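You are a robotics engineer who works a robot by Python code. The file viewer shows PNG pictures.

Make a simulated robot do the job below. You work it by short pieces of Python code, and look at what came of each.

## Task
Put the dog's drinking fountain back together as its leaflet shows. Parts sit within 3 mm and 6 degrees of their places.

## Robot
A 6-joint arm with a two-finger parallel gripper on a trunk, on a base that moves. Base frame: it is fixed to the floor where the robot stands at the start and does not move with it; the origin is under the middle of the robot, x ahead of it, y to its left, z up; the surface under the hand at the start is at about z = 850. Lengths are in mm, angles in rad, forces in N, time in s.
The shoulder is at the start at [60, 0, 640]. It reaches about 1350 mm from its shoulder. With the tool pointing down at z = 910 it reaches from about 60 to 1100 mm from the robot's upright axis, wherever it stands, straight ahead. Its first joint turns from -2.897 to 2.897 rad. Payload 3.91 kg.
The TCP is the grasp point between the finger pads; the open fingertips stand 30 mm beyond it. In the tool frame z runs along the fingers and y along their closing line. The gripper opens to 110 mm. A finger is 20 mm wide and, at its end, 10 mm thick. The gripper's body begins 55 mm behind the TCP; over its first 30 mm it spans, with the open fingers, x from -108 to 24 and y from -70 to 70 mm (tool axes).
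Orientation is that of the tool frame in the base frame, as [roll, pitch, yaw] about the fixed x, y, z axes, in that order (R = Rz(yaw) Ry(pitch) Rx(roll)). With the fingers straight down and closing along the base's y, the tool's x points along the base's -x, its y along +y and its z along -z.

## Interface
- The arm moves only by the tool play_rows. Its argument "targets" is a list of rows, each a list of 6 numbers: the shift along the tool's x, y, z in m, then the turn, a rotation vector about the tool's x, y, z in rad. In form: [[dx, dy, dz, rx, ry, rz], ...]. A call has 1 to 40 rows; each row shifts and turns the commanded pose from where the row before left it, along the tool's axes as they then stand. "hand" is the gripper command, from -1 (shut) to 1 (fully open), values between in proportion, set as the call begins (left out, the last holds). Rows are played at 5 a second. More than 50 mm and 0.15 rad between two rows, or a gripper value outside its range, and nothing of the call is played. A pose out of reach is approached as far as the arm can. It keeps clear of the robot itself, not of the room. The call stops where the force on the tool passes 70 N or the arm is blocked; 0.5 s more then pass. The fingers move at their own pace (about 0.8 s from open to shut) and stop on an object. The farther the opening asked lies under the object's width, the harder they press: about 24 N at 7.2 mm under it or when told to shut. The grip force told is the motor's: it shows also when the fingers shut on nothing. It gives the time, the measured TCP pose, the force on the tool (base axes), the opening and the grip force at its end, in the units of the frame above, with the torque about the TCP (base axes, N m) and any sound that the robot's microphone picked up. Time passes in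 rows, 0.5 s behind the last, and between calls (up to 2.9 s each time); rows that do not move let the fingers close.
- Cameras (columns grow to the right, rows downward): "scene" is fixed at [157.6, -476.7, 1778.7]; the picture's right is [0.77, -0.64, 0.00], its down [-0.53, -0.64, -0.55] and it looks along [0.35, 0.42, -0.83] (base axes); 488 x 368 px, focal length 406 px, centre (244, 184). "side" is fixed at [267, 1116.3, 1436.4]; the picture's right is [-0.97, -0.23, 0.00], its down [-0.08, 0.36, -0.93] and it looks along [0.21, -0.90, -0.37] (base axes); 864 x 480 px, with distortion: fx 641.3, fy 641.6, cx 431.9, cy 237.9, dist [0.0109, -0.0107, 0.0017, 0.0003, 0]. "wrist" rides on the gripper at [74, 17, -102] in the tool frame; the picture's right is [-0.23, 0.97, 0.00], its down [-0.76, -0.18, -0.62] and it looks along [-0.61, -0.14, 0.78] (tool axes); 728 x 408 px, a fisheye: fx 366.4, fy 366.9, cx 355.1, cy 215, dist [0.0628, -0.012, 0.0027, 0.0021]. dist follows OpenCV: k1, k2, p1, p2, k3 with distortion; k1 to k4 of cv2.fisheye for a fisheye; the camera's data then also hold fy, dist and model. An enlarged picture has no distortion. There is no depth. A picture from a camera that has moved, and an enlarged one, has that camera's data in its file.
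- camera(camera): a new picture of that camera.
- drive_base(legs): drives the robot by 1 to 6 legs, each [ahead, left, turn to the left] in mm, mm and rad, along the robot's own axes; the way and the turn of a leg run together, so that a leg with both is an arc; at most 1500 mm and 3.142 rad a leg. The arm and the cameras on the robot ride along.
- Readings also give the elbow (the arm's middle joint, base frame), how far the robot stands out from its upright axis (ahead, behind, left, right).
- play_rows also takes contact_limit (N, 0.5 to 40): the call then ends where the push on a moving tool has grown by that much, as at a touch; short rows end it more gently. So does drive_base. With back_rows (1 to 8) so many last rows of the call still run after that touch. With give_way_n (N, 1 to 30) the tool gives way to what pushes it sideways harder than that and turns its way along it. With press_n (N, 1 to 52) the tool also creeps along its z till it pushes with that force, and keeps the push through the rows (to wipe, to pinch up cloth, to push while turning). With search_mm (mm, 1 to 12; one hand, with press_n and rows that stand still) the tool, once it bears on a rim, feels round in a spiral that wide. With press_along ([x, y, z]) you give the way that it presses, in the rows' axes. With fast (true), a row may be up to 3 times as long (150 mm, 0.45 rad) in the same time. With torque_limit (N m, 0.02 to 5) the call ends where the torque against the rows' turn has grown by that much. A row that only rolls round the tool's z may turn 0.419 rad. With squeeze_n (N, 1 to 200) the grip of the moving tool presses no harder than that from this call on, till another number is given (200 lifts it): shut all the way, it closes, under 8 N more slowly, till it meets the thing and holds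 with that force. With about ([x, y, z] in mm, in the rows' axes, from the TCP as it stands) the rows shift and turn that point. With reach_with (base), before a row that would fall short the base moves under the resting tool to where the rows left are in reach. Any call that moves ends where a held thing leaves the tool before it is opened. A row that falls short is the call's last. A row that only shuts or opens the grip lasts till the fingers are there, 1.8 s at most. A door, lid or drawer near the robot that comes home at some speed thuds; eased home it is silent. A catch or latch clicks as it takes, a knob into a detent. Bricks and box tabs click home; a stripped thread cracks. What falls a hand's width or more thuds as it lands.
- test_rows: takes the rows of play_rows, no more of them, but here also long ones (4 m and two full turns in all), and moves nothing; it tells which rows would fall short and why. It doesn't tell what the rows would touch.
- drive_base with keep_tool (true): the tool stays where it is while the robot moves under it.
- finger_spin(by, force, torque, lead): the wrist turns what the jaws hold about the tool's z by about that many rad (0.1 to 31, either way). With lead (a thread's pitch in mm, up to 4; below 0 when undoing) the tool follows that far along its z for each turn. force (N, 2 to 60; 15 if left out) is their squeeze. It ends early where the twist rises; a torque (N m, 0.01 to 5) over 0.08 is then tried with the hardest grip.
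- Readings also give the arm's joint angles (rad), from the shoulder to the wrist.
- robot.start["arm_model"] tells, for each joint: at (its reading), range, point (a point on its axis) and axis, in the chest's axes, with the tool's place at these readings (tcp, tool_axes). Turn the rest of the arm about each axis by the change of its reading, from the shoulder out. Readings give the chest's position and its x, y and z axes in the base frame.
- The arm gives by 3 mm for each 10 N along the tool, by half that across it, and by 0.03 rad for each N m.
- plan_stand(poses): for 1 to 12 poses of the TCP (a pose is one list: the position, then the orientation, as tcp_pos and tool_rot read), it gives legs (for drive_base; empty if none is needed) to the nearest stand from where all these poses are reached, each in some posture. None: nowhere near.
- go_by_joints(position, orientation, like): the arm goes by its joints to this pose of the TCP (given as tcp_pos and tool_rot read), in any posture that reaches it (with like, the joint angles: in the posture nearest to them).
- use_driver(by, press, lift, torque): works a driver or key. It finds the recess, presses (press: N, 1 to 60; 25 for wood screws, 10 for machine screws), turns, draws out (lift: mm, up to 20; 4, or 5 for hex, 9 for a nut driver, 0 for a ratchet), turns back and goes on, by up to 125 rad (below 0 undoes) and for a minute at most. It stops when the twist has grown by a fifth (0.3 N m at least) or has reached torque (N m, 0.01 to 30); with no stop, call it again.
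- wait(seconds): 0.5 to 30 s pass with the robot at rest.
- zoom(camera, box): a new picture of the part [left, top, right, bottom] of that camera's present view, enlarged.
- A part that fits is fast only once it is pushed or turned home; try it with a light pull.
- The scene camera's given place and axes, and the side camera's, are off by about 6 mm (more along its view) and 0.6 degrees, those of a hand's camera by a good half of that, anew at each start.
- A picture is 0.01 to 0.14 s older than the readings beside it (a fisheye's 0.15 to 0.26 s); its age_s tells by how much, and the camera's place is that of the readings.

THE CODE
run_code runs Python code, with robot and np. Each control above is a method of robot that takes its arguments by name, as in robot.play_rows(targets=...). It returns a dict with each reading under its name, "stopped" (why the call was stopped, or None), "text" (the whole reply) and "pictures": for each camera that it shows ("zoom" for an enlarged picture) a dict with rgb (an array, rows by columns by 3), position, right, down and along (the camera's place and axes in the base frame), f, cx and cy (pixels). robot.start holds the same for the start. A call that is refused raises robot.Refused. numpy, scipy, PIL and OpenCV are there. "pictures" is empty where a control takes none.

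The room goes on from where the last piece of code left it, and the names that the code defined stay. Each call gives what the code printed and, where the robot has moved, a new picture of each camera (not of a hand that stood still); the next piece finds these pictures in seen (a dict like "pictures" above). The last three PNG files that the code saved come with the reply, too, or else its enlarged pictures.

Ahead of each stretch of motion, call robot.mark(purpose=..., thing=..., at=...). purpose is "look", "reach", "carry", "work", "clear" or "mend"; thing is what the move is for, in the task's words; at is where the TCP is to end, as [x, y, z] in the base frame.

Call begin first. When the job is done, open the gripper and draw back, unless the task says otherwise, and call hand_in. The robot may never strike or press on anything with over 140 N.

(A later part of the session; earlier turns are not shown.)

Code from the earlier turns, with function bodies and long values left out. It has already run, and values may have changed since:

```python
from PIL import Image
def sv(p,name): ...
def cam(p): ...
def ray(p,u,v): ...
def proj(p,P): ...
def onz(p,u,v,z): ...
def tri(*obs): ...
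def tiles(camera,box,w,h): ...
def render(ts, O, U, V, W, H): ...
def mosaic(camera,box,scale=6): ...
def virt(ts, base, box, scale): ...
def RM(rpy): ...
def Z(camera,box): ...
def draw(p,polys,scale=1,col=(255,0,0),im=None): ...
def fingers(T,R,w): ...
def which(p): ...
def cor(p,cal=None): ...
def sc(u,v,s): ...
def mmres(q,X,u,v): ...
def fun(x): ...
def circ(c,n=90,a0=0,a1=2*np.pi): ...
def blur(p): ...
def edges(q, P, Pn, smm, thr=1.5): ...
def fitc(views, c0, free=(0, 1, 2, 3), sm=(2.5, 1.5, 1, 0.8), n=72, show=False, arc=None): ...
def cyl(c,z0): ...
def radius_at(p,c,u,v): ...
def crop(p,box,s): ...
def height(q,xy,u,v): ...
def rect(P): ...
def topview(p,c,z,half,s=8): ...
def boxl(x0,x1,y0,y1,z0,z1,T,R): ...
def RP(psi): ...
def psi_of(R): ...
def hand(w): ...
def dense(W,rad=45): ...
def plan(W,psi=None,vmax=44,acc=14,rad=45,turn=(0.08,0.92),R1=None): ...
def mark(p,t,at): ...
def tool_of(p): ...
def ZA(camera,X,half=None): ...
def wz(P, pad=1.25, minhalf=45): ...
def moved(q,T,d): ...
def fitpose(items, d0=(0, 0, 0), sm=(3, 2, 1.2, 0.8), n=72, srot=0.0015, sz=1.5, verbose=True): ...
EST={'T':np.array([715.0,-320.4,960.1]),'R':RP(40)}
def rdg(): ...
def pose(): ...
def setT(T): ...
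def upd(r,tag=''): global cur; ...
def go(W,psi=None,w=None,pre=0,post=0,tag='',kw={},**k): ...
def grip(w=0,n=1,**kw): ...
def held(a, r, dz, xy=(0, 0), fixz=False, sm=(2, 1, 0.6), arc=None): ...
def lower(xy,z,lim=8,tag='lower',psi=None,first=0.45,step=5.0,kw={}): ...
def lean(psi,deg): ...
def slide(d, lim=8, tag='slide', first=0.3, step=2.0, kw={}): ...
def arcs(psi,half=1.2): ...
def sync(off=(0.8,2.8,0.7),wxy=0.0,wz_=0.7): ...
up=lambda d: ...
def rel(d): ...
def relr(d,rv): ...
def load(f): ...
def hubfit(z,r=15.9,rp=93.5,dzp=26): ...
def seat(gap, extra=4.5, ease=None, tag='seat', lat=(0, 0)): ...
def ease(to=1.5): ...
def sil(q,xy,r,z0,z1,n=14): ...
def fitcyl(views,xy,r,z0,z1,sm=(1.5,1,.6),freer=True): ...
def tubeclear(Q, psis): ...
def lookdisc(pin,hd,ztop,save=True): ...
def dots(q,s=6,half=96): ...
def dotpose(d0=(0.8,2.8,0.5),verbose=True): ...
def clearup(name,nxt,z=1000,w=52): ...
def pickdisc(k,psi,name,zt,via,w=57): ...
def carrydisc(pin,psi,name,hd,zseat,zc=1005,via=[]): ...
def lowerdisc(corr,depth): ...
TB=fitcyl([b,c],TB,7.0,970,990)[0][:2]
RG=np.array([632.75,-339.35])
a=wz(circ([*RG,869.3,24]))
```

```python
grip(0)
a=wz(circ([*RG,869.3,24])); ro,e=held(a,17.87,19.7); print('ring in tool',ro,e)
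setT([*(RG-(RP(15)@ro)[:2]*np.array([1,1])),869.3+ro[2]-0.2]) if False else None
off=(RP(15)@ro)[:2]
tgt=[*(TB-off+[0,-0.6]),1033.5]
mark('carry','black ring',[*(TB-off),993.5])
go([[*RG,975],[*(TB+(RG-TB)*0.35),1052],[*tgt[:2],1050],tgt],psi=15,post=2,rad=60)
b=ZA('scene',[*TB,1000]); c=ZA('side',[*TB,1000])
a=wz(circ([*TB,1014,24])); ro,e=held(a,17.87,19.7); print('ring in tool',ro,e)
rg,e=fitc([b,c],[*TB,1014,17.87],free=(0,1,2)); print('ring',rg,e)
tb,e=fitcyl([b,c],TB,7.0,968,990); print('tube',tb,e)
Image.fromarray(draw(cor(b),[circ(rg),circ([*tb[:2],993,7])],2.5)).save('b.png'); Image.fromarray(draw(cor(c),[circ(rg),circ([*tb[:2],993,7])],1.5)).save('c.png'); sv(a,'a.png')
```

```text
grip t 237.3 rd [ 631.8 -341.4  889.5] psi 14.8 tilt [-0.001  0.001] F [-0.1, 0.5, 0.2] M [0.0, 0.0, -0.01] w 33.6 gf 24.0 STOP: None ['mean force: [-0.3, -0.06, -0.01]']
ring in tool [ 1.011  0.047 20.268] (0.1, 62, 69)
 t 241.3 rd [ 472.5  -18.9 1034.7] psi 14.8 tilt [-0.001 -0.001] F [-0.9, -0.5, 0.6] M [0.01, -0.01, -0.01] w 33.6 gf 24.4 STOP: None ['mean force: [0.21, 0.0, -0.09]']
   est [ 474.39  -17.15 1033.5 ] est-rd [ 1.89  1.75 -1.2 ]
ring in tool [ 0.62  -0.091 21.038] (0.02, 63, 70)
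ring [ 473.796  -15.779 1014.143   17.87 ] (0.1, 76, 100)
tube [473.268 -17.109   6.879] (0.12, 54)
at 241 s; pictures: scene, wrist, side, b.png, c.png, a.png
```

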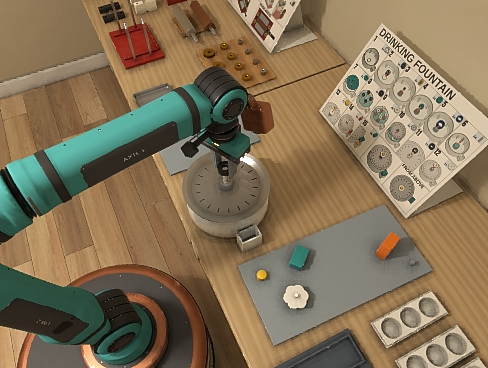

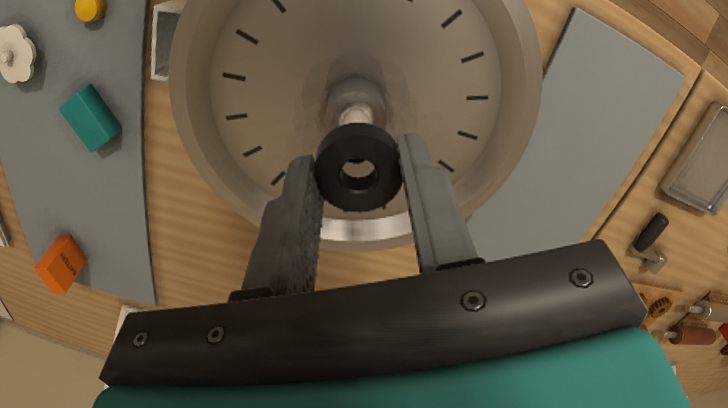

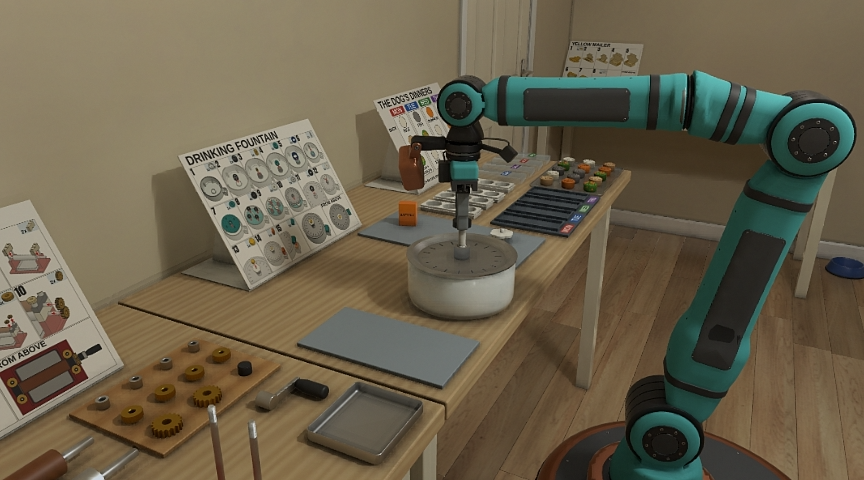

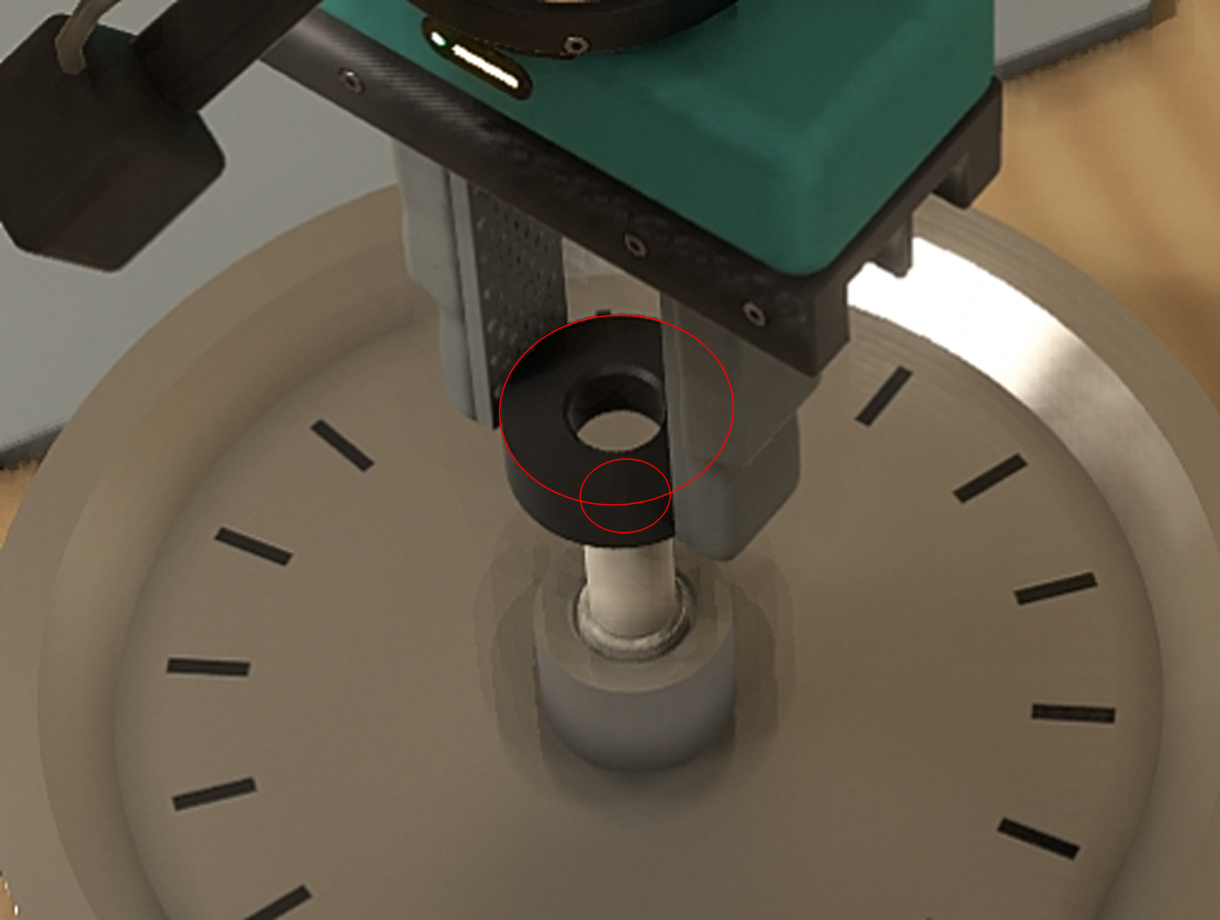

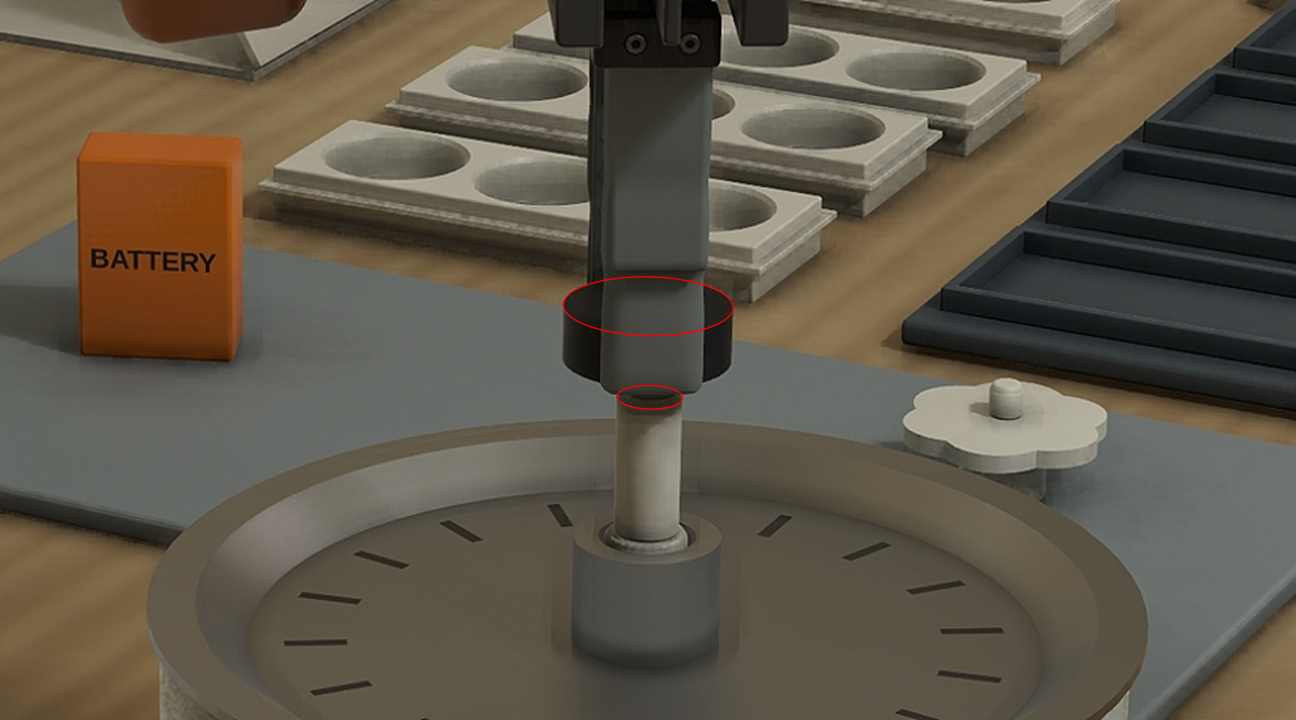

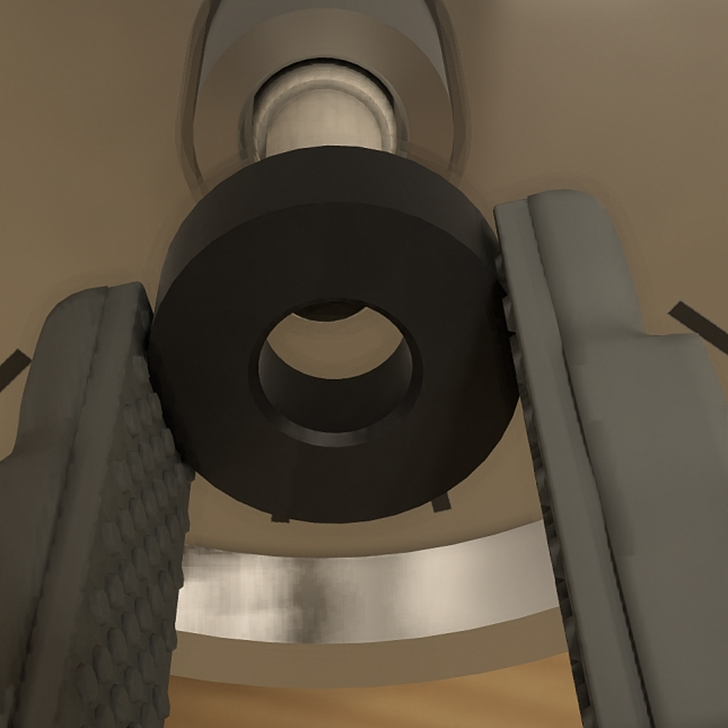

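```python
for k in range(2):
    b=ZA('scene',[*TB,995]); c=ZA('side',[*TB,995])
    rg,e=fitc([b,c],[473.8,-15.8,1014,17.9],free=(0,1,2),sm=(1.5,1,.6,.4),n=140); print('ring',rg,e)
    rc,e=fitcyl([b,c],rg[:2],18,1004,1012,sm=(1,.6,.4)); print('ringcyl',rc,e)
    tb,e=fitcyl([b,c],np.array([473.3,-17]),7.0,966,984,sm=(1,.6,.4)); print('tube',tb,e)
    hb,e=fitc([b,c],[473.2,-16.9,961.2,15.9],free=(0,1,2),sm=(1.5,1,.6,.4),n=140); print('hub',hb,e)
    hc,e=fitcyl([b,c],hb[:2],16,945,959,sm=(1,.6,.4)); print('hubcyl',hc,e)
a=wz(np.r_[circ([*TB,1014,20]),circ([*TB,961,18])])
T,R=tool_of(a)
ro,e=held(a,17.87,20.6); print('ring in tool',ro,e)
ho,e=held(a,15.9,73.5,sm=(3,2,1,.6)); print('hub in tool',ho,e)
ho2,e=held(a,15.9,ro[2]+52.9,fixz=True,sm=(3,2,1,.6)); print('hub in tool',ho2,e, 'base diff',R@(ho2-ro))
Image.fromarray(draw(cor(a),[circ([*(T+R@ro),17.87]),circ([*(T+R@ho2),15.9])],1.3)).save('a.png')
```

```text
ring [ 473.795  -15.757 1014.156   17.9  ] (0.11, 152, 198)
ringcyl [473.855 -16.187  17.8  ] (0.02, 48)
tube [473.263 -17.051   6.88 ] (0.09, 56)
hub [473.206 -16.921 961.172  15.9  ] (0.05, 199, 234)
hubcyl [473.241 -16.778  15.838] (0.03, 59)
ring [ 473.799  -15.741 1014.157   17.9  ] (0.12, 154, 203)
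ringcyl [473.854 -16.182  17.796] (0.02, 51)
tube [473.262 -17.041   6.882] (0.1, 57)
hub [473.212 -16.912 961.176  15.9  ] (0.05, 200, 238)
hubcyl [473.237 -16.77   15.833] (0.04, 59)
ring in tool [ 0.608 -0.093 21.067] (0.02, 63, 69)
hub in tool [ 1.171 -1.076 74.107] (0.02, 44, 46)
hub in tool [ 1.217 -1.066 73.97 ] (0.02, 42, 46) base diff [ -0.547  -1.05  -52.902]
at 241 s; pictures: a.png
```

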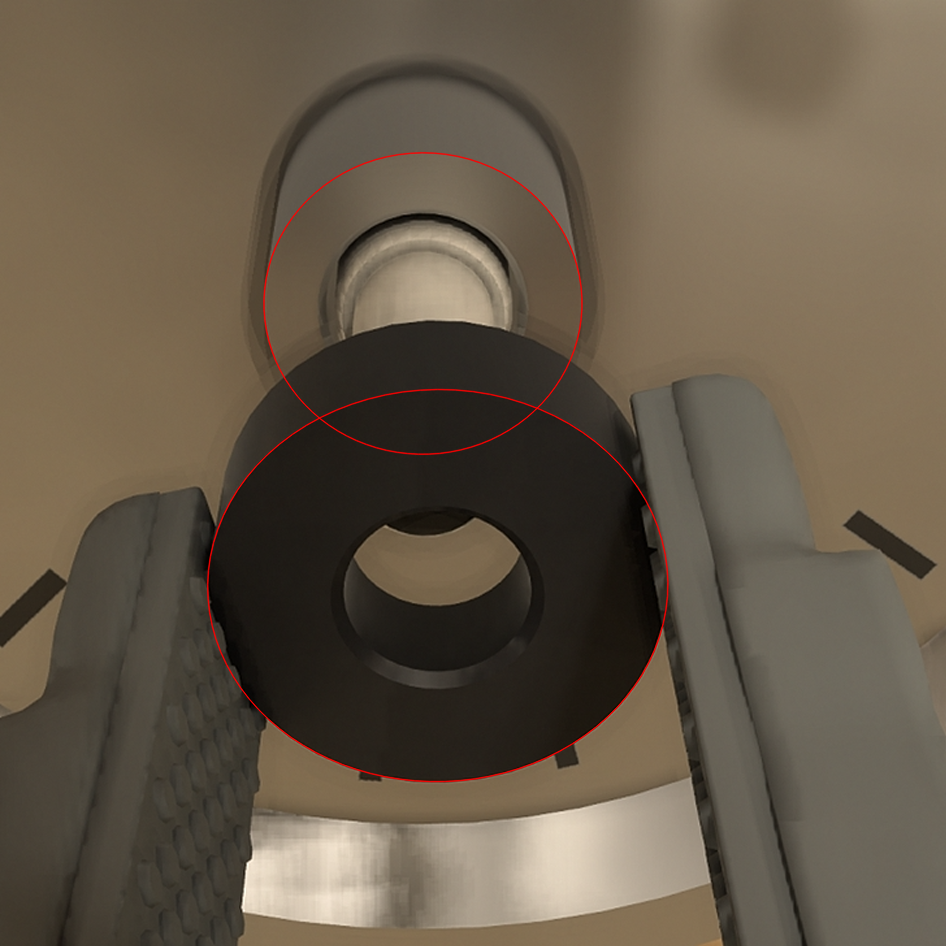

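```python
def ringfit(z):
    b=ZA('scene',[*TB,990]); c=ZA('side',[*TB,990])
    rg,e=fitc([b,c],[473.3,-16.8,z,17.9],free=(0,1,2),sm=(2,1.5,1,.6,.4),n=140); print('ring',rg,e)
    rc,e=fitcyl([b,c],rg[:2],17.8,rg[2]-10,rg[2]-2,sm=(1,.6,.4)); print('ringcyl',rc,e)
    hb,e=fitc([b,c],[473.2,-16.9,961.2,15.9],free=(0,1,2),sm=(1.5,1,.6,.4),n=140); print('hub',hb,e)
    a=wz(np.r_[circ([*TB,z,20]),circ([*TB,961,18])]); T,R=tool_of(a)
    ro,e=held(a,17.87,21.0); print('ring in tool',ro,e)
    ho2,e=held(a,15.9,ro[2]+rg[2]-961.2,fixz=True,sm=(2,1,.6)); print('hub in tool',ho2,e, 'base diff',R@(ho2-ro))
    Image.fromarray(draw(cor(a),[circ([*(T+R@ro),17.87]),circ([*(T+R@ho2),15.9])],1.3)).save('a.png')
    Image.fromarray(draw(cor(b),[circ(rg)],2)).save('b.png'); Image.fromarray(draw(cor(c),[circ(rg)],1.2)).save('c.png')
    return rg
r=slide([-0.55,-0.9,-6.2],lim=2.0,first=0.5)
rg=ringfit(1008)
```

```text
slide t 242.5 rd [ 472.1  -19.8 1028.5] psi 14.8 tilt [-0.001 -0.001] F [-0.6, 0.1, 0.3] M [0.01, 0.01, 0.01] w 33.6 gf 24.4 STOP: None []
   est [ 473.84  -18.05 1027.3 ]
ring [ 472.302  -17.5   1007.273   17.9  ] (0.09, 167, 191)
ringcyl [472.345 -17.912  17.79 ] (0.02, 45)
hub [473.234 -16.833 961.146  15.9  ] (0.06, 177, 211)
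ring in tool [ 0.599 -0.115 21.104] (0.02, 65, 70)
hub in tool [-0.171  0.249 67.177] (0.04, 35, 36) base diff [  0.485   0.563 -46.075]
at 243 s; pictures: scene, wrist, side, a.png, b.png, c.png
```

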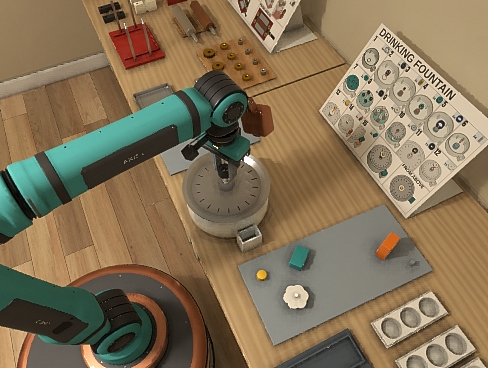

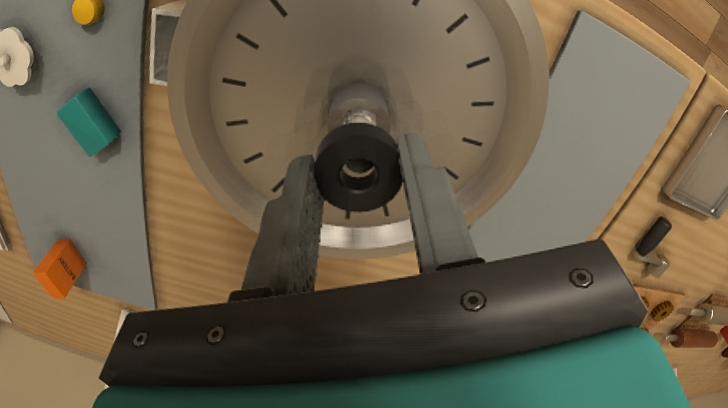

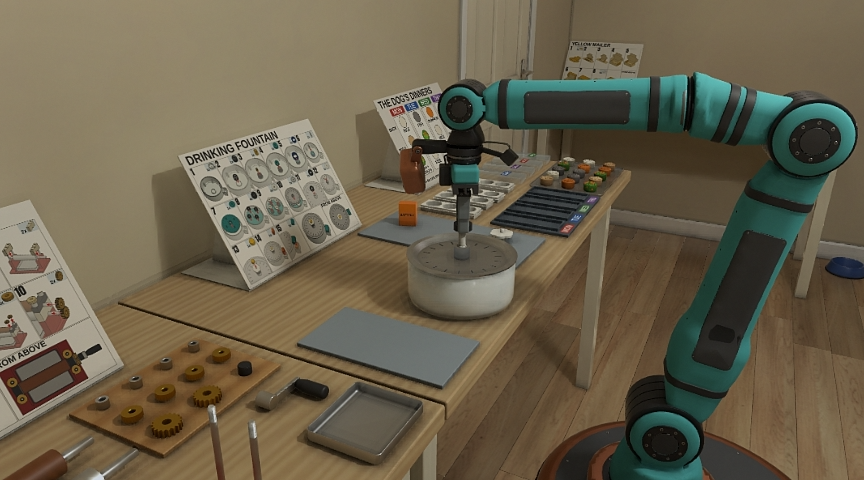

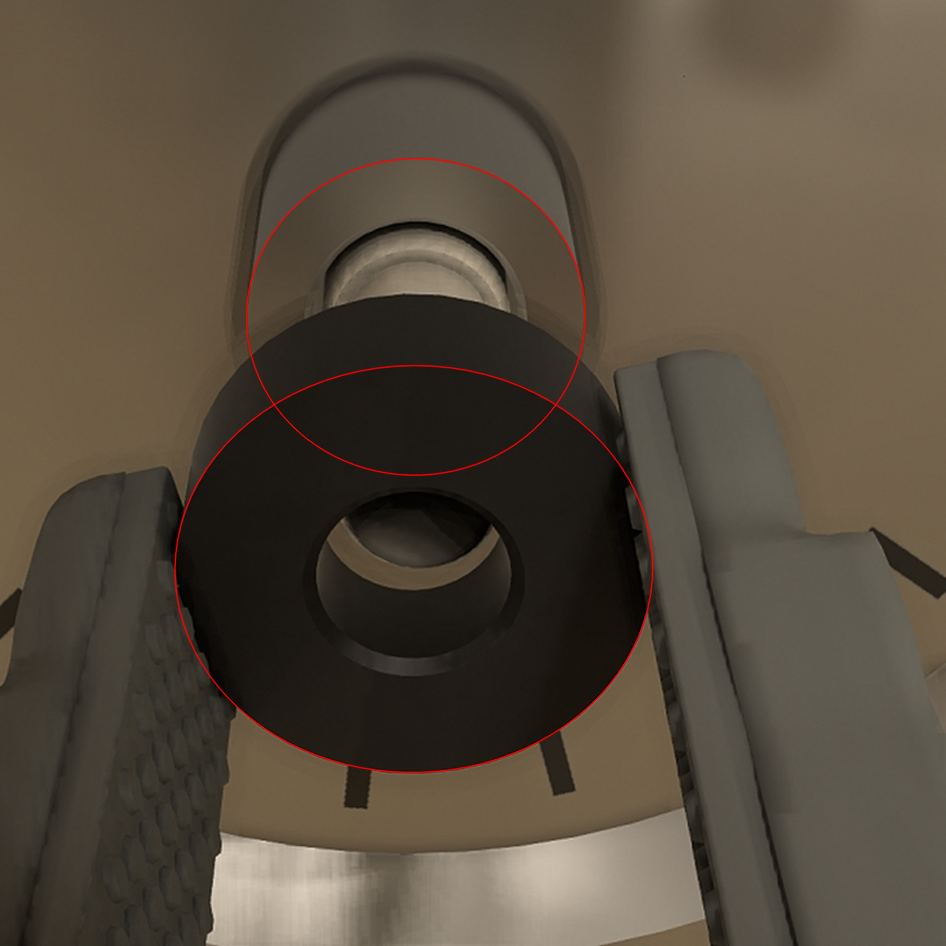

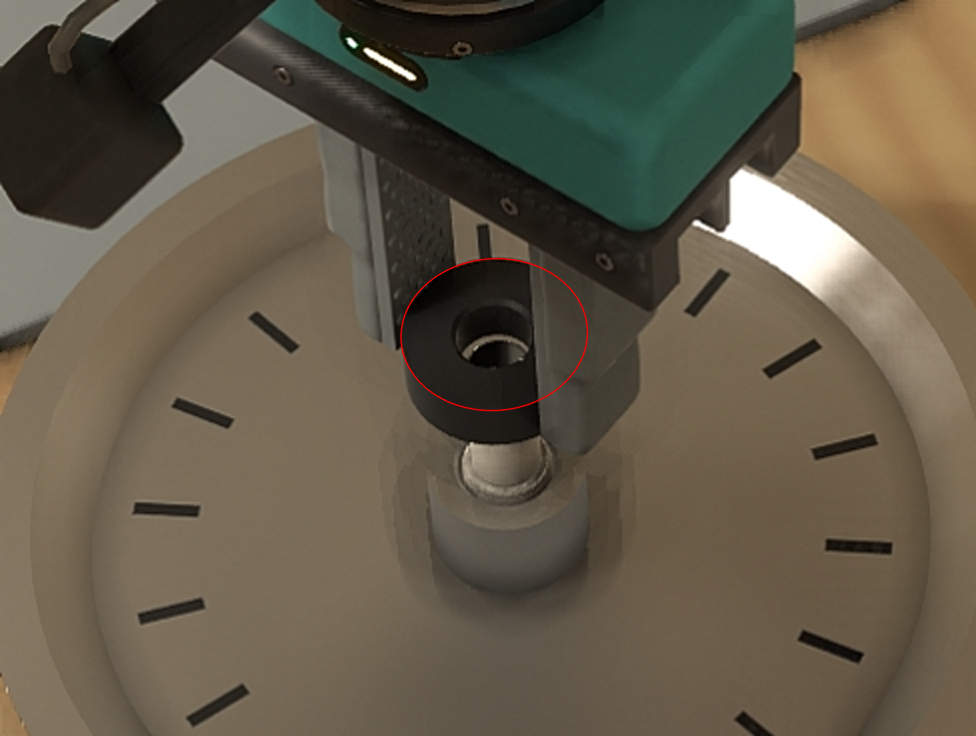

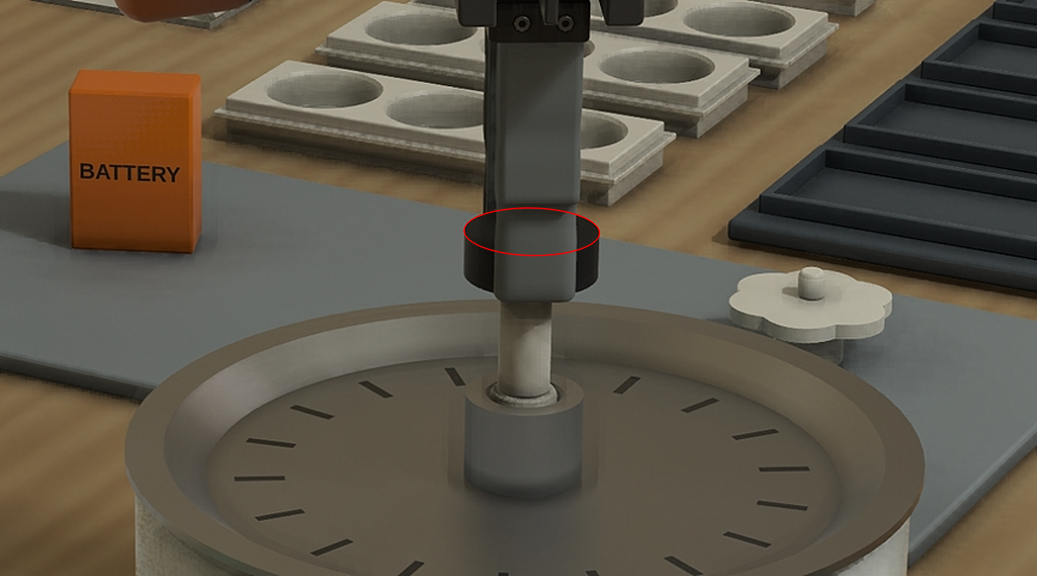

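```python
r=slide([0.85,0.7,-4.0],lim=2.5,first=0.25,step=1.0)
rg=ringfit(1003.3)
```

```text
slide t 243.8 rd [ 473.9  -19.9 1022.8] psi 14.8 tilt [-0.001 -0.001] F [-0.2, -0.7, -0.4] M [0.03, -0.02, 0.01] w 33.6 gf 24.0 STOP: None []
   est [ 474.69  -17.35 1023.3 ]
ring [ 473.667  -16.807 1002.722   17.9  ] (0.08, 159, 198)
ringcyl [473.638 -17.15   17.718] (0.07, 55)
hub [473.224 -16.817 961.145  15.9  ] (0.07, 188, 226)
ring in tool [ 0.617 -0.099 21.07 ] (0.03, 65, 70)
hub in tool [ 1.054  0.1   62.596] (0.05, 33, 36) base diff [ -0.589   0.058 -41.524]
at 244 s; pictures: scene, wrist, side, a.png, b.png, c.png
```

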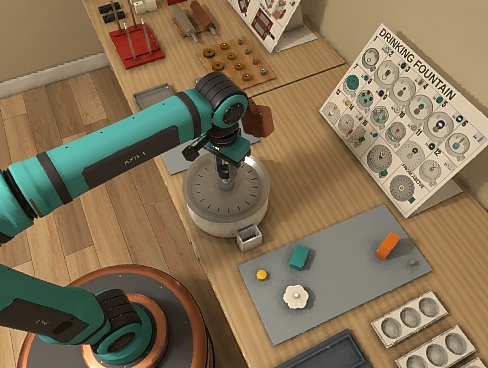

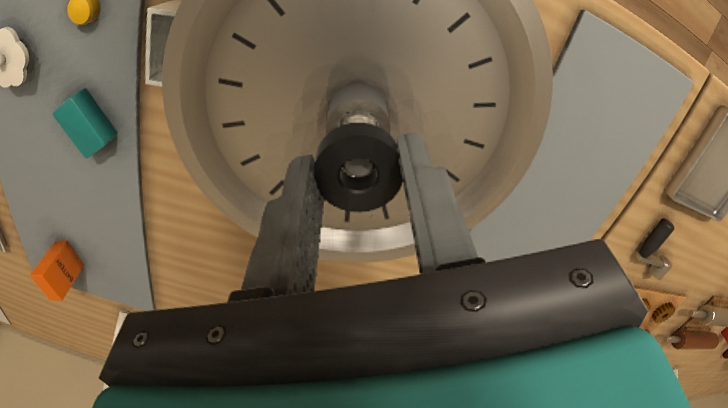

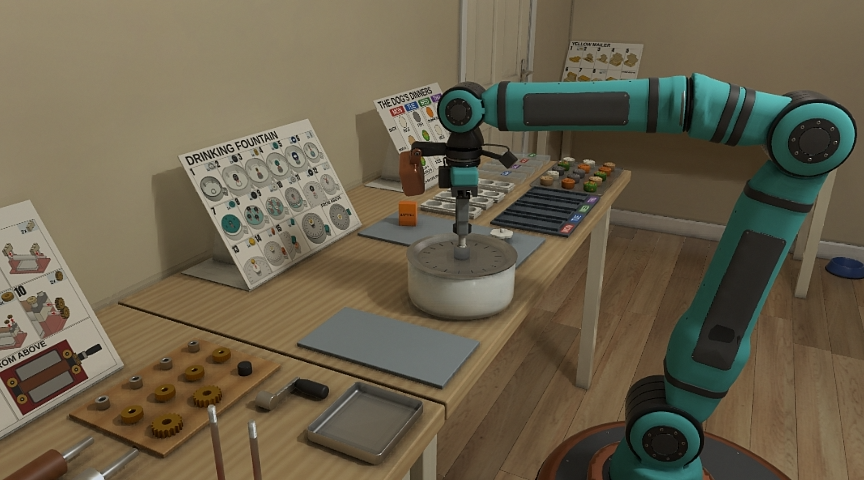

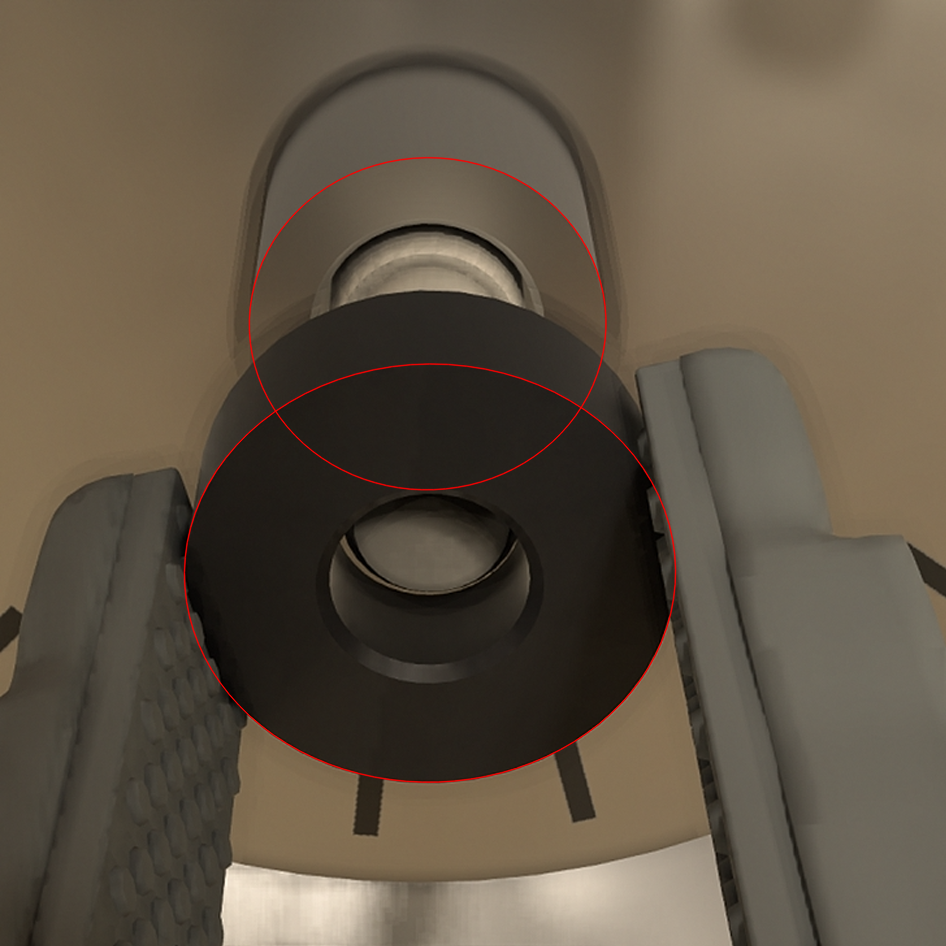

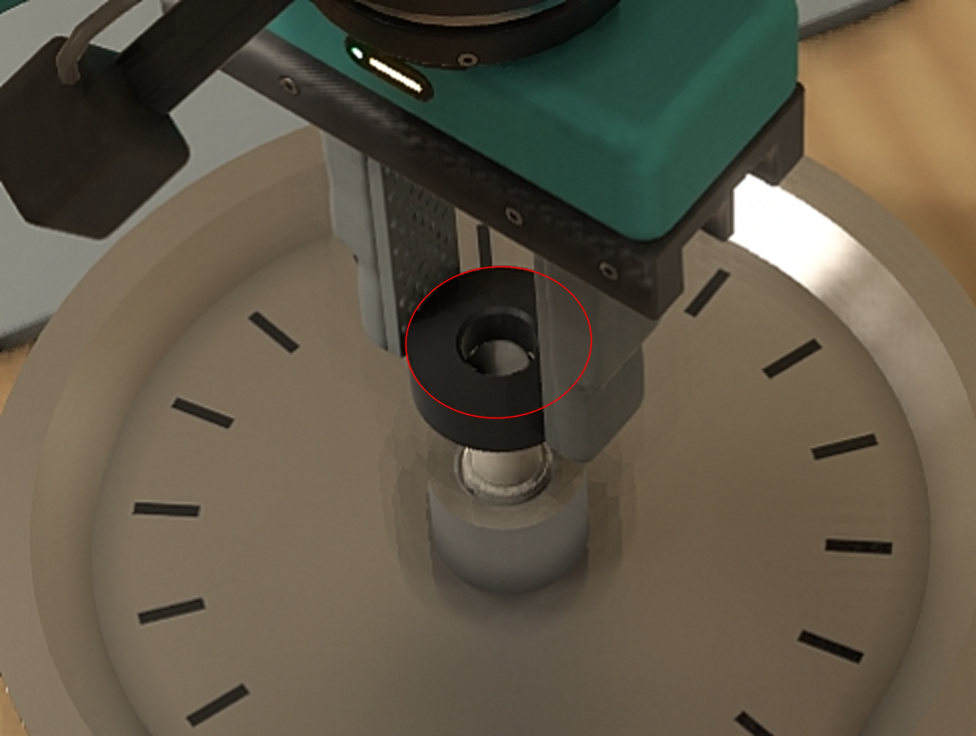

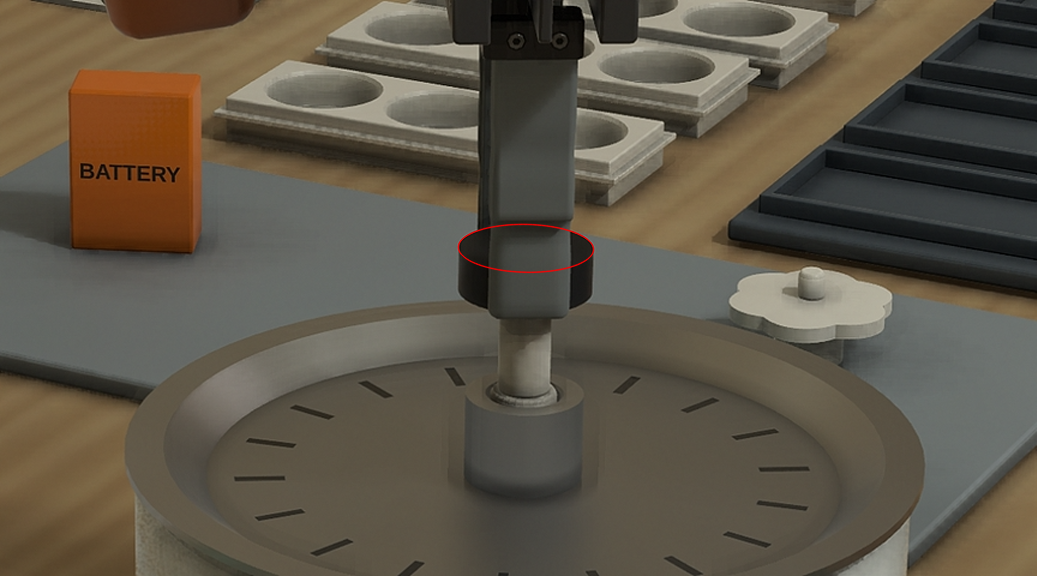

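```python
r=slide([-0.25,-0.05,-26.5],lim=3.0,first=0.15,step=2.5)
rg=ringfit(1002.7+EST['T'][2]-1023.3)
```

```text
slide t 246.4 rd [472.7 -18.6 996.7] psi 14.8 tilt [-0.001 -0.001] F [-0.3, 1.4, -0.3] M [0.03, 0.0, 0.03] w 33.6 gf 24.0 STOP: None []
   est [474.44 -17.4  996.8 ]
ring [473.202 -17.386 976.825  17.9  ] (0.12, 177, 227)
ringcyl [473.225 -17.479  17.653] (0.06, 59)
hub [472.94  -16.066 961.559  15.9  ] (0.21, 140, 201)
ring in tool [ 0.593 -0.083 21.074] (0.03, 59, 65)
hub in tool [ 0.589  0.738 36.702] (0.15, 35, 42) base diff [ -0.267   0.802 -15.626]
at 246 s; pictures: scene, wrist, side, a.png, b.png, c.png
```

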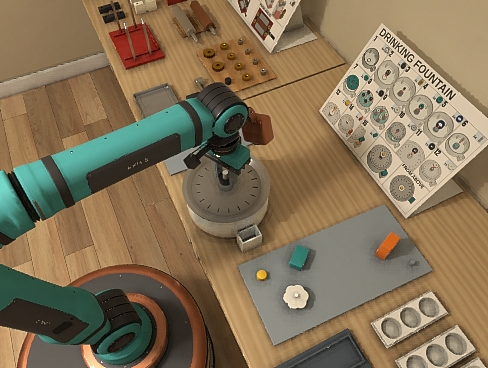

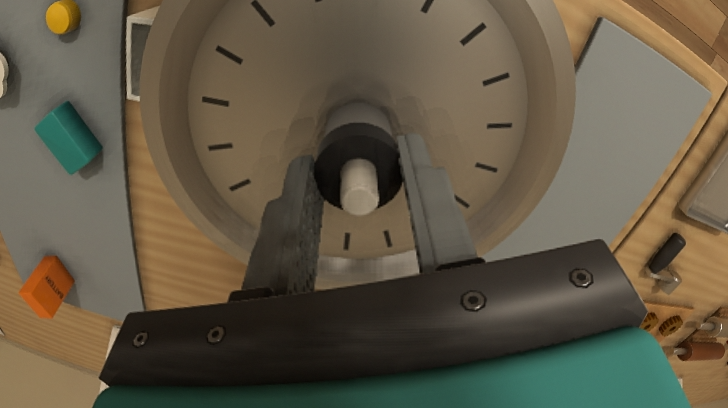

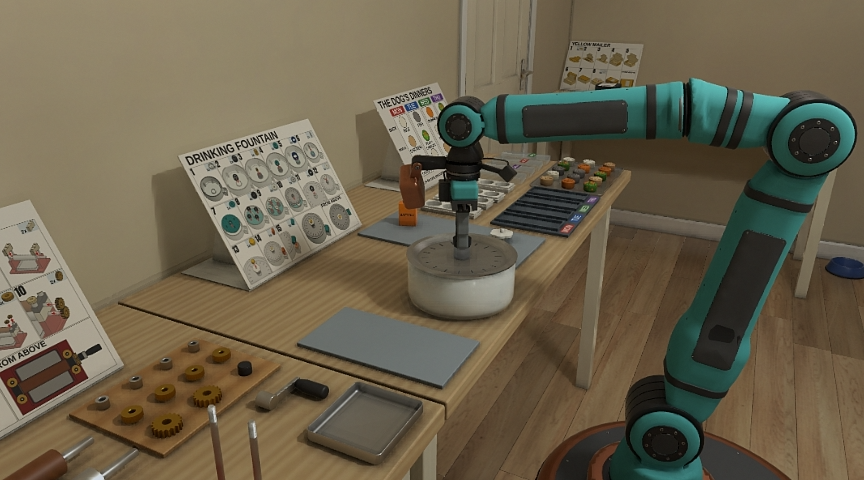

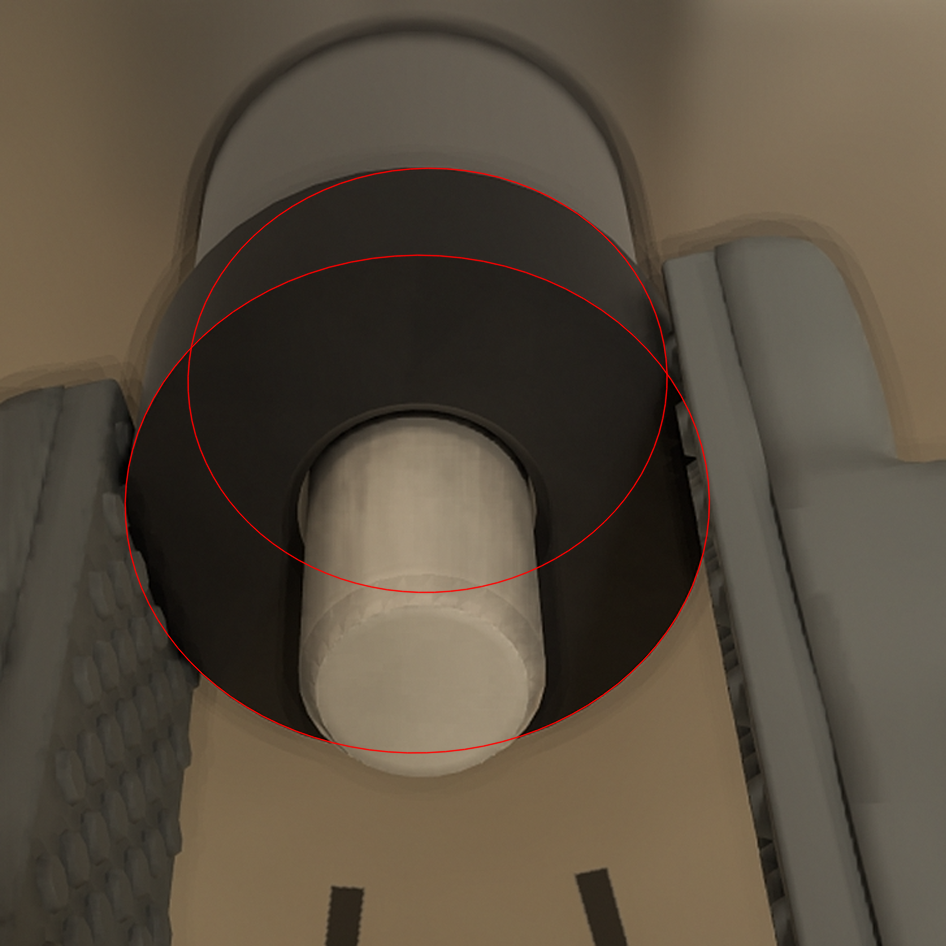

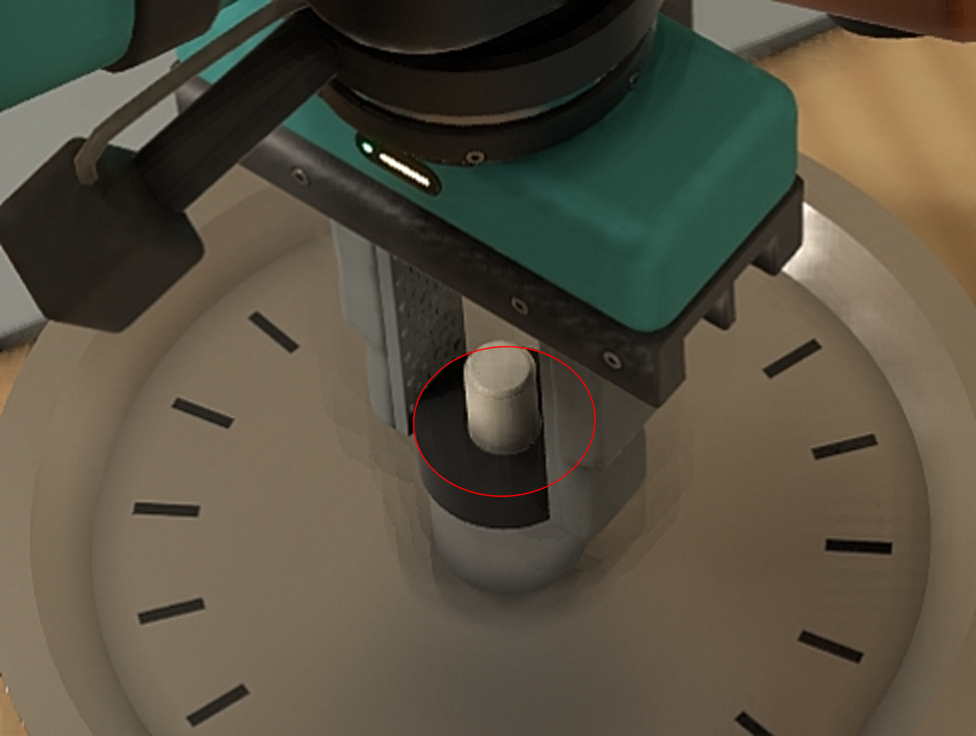

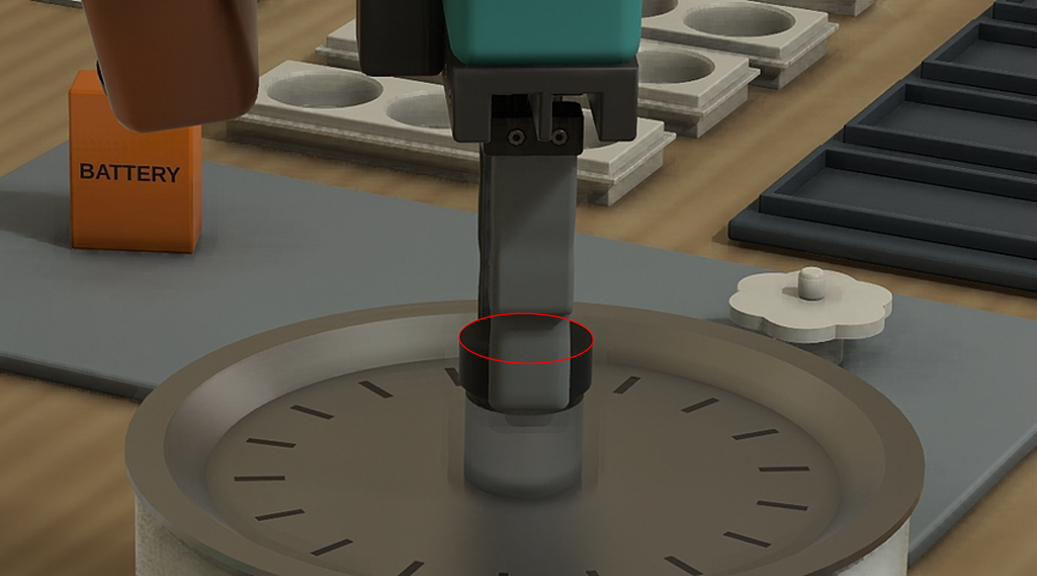

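```python
r=seat(2.8,5.0,lat=(0,0.3))
rg=ringfit(974)
```

```text
seat t 247.7 rd [472.9 -19.8 993. ] psi 14.8 tilt [0.001 0.001] F [0.5, 0.3, 15.6] M [-0.05, 0.02, 0.02] w 33.6 gf 23.8 STOP: None ['mean force: [0.77, -0.1, 15.52]', 'heard: snap']
ring [473.072 -16.786 974.394  17.9  ] (0.12, 165, 212)
ringcyl [473.261 -17.918  17.737] (0.11, 54)
hub [472.955 -17.054 959.818  15.9  ] (0.36, 98, 180)
ring in tool [ 0.603 -0.102 21.094] (0.03, 58, 61)
hub in tool [ 1.609  1.01  34.293] (0.22, 29, 37) base diff [ -1.286   0.819 -13.196]
at 248 s; pictures: scene, wrist, side, a.png, b.png, c.png
```

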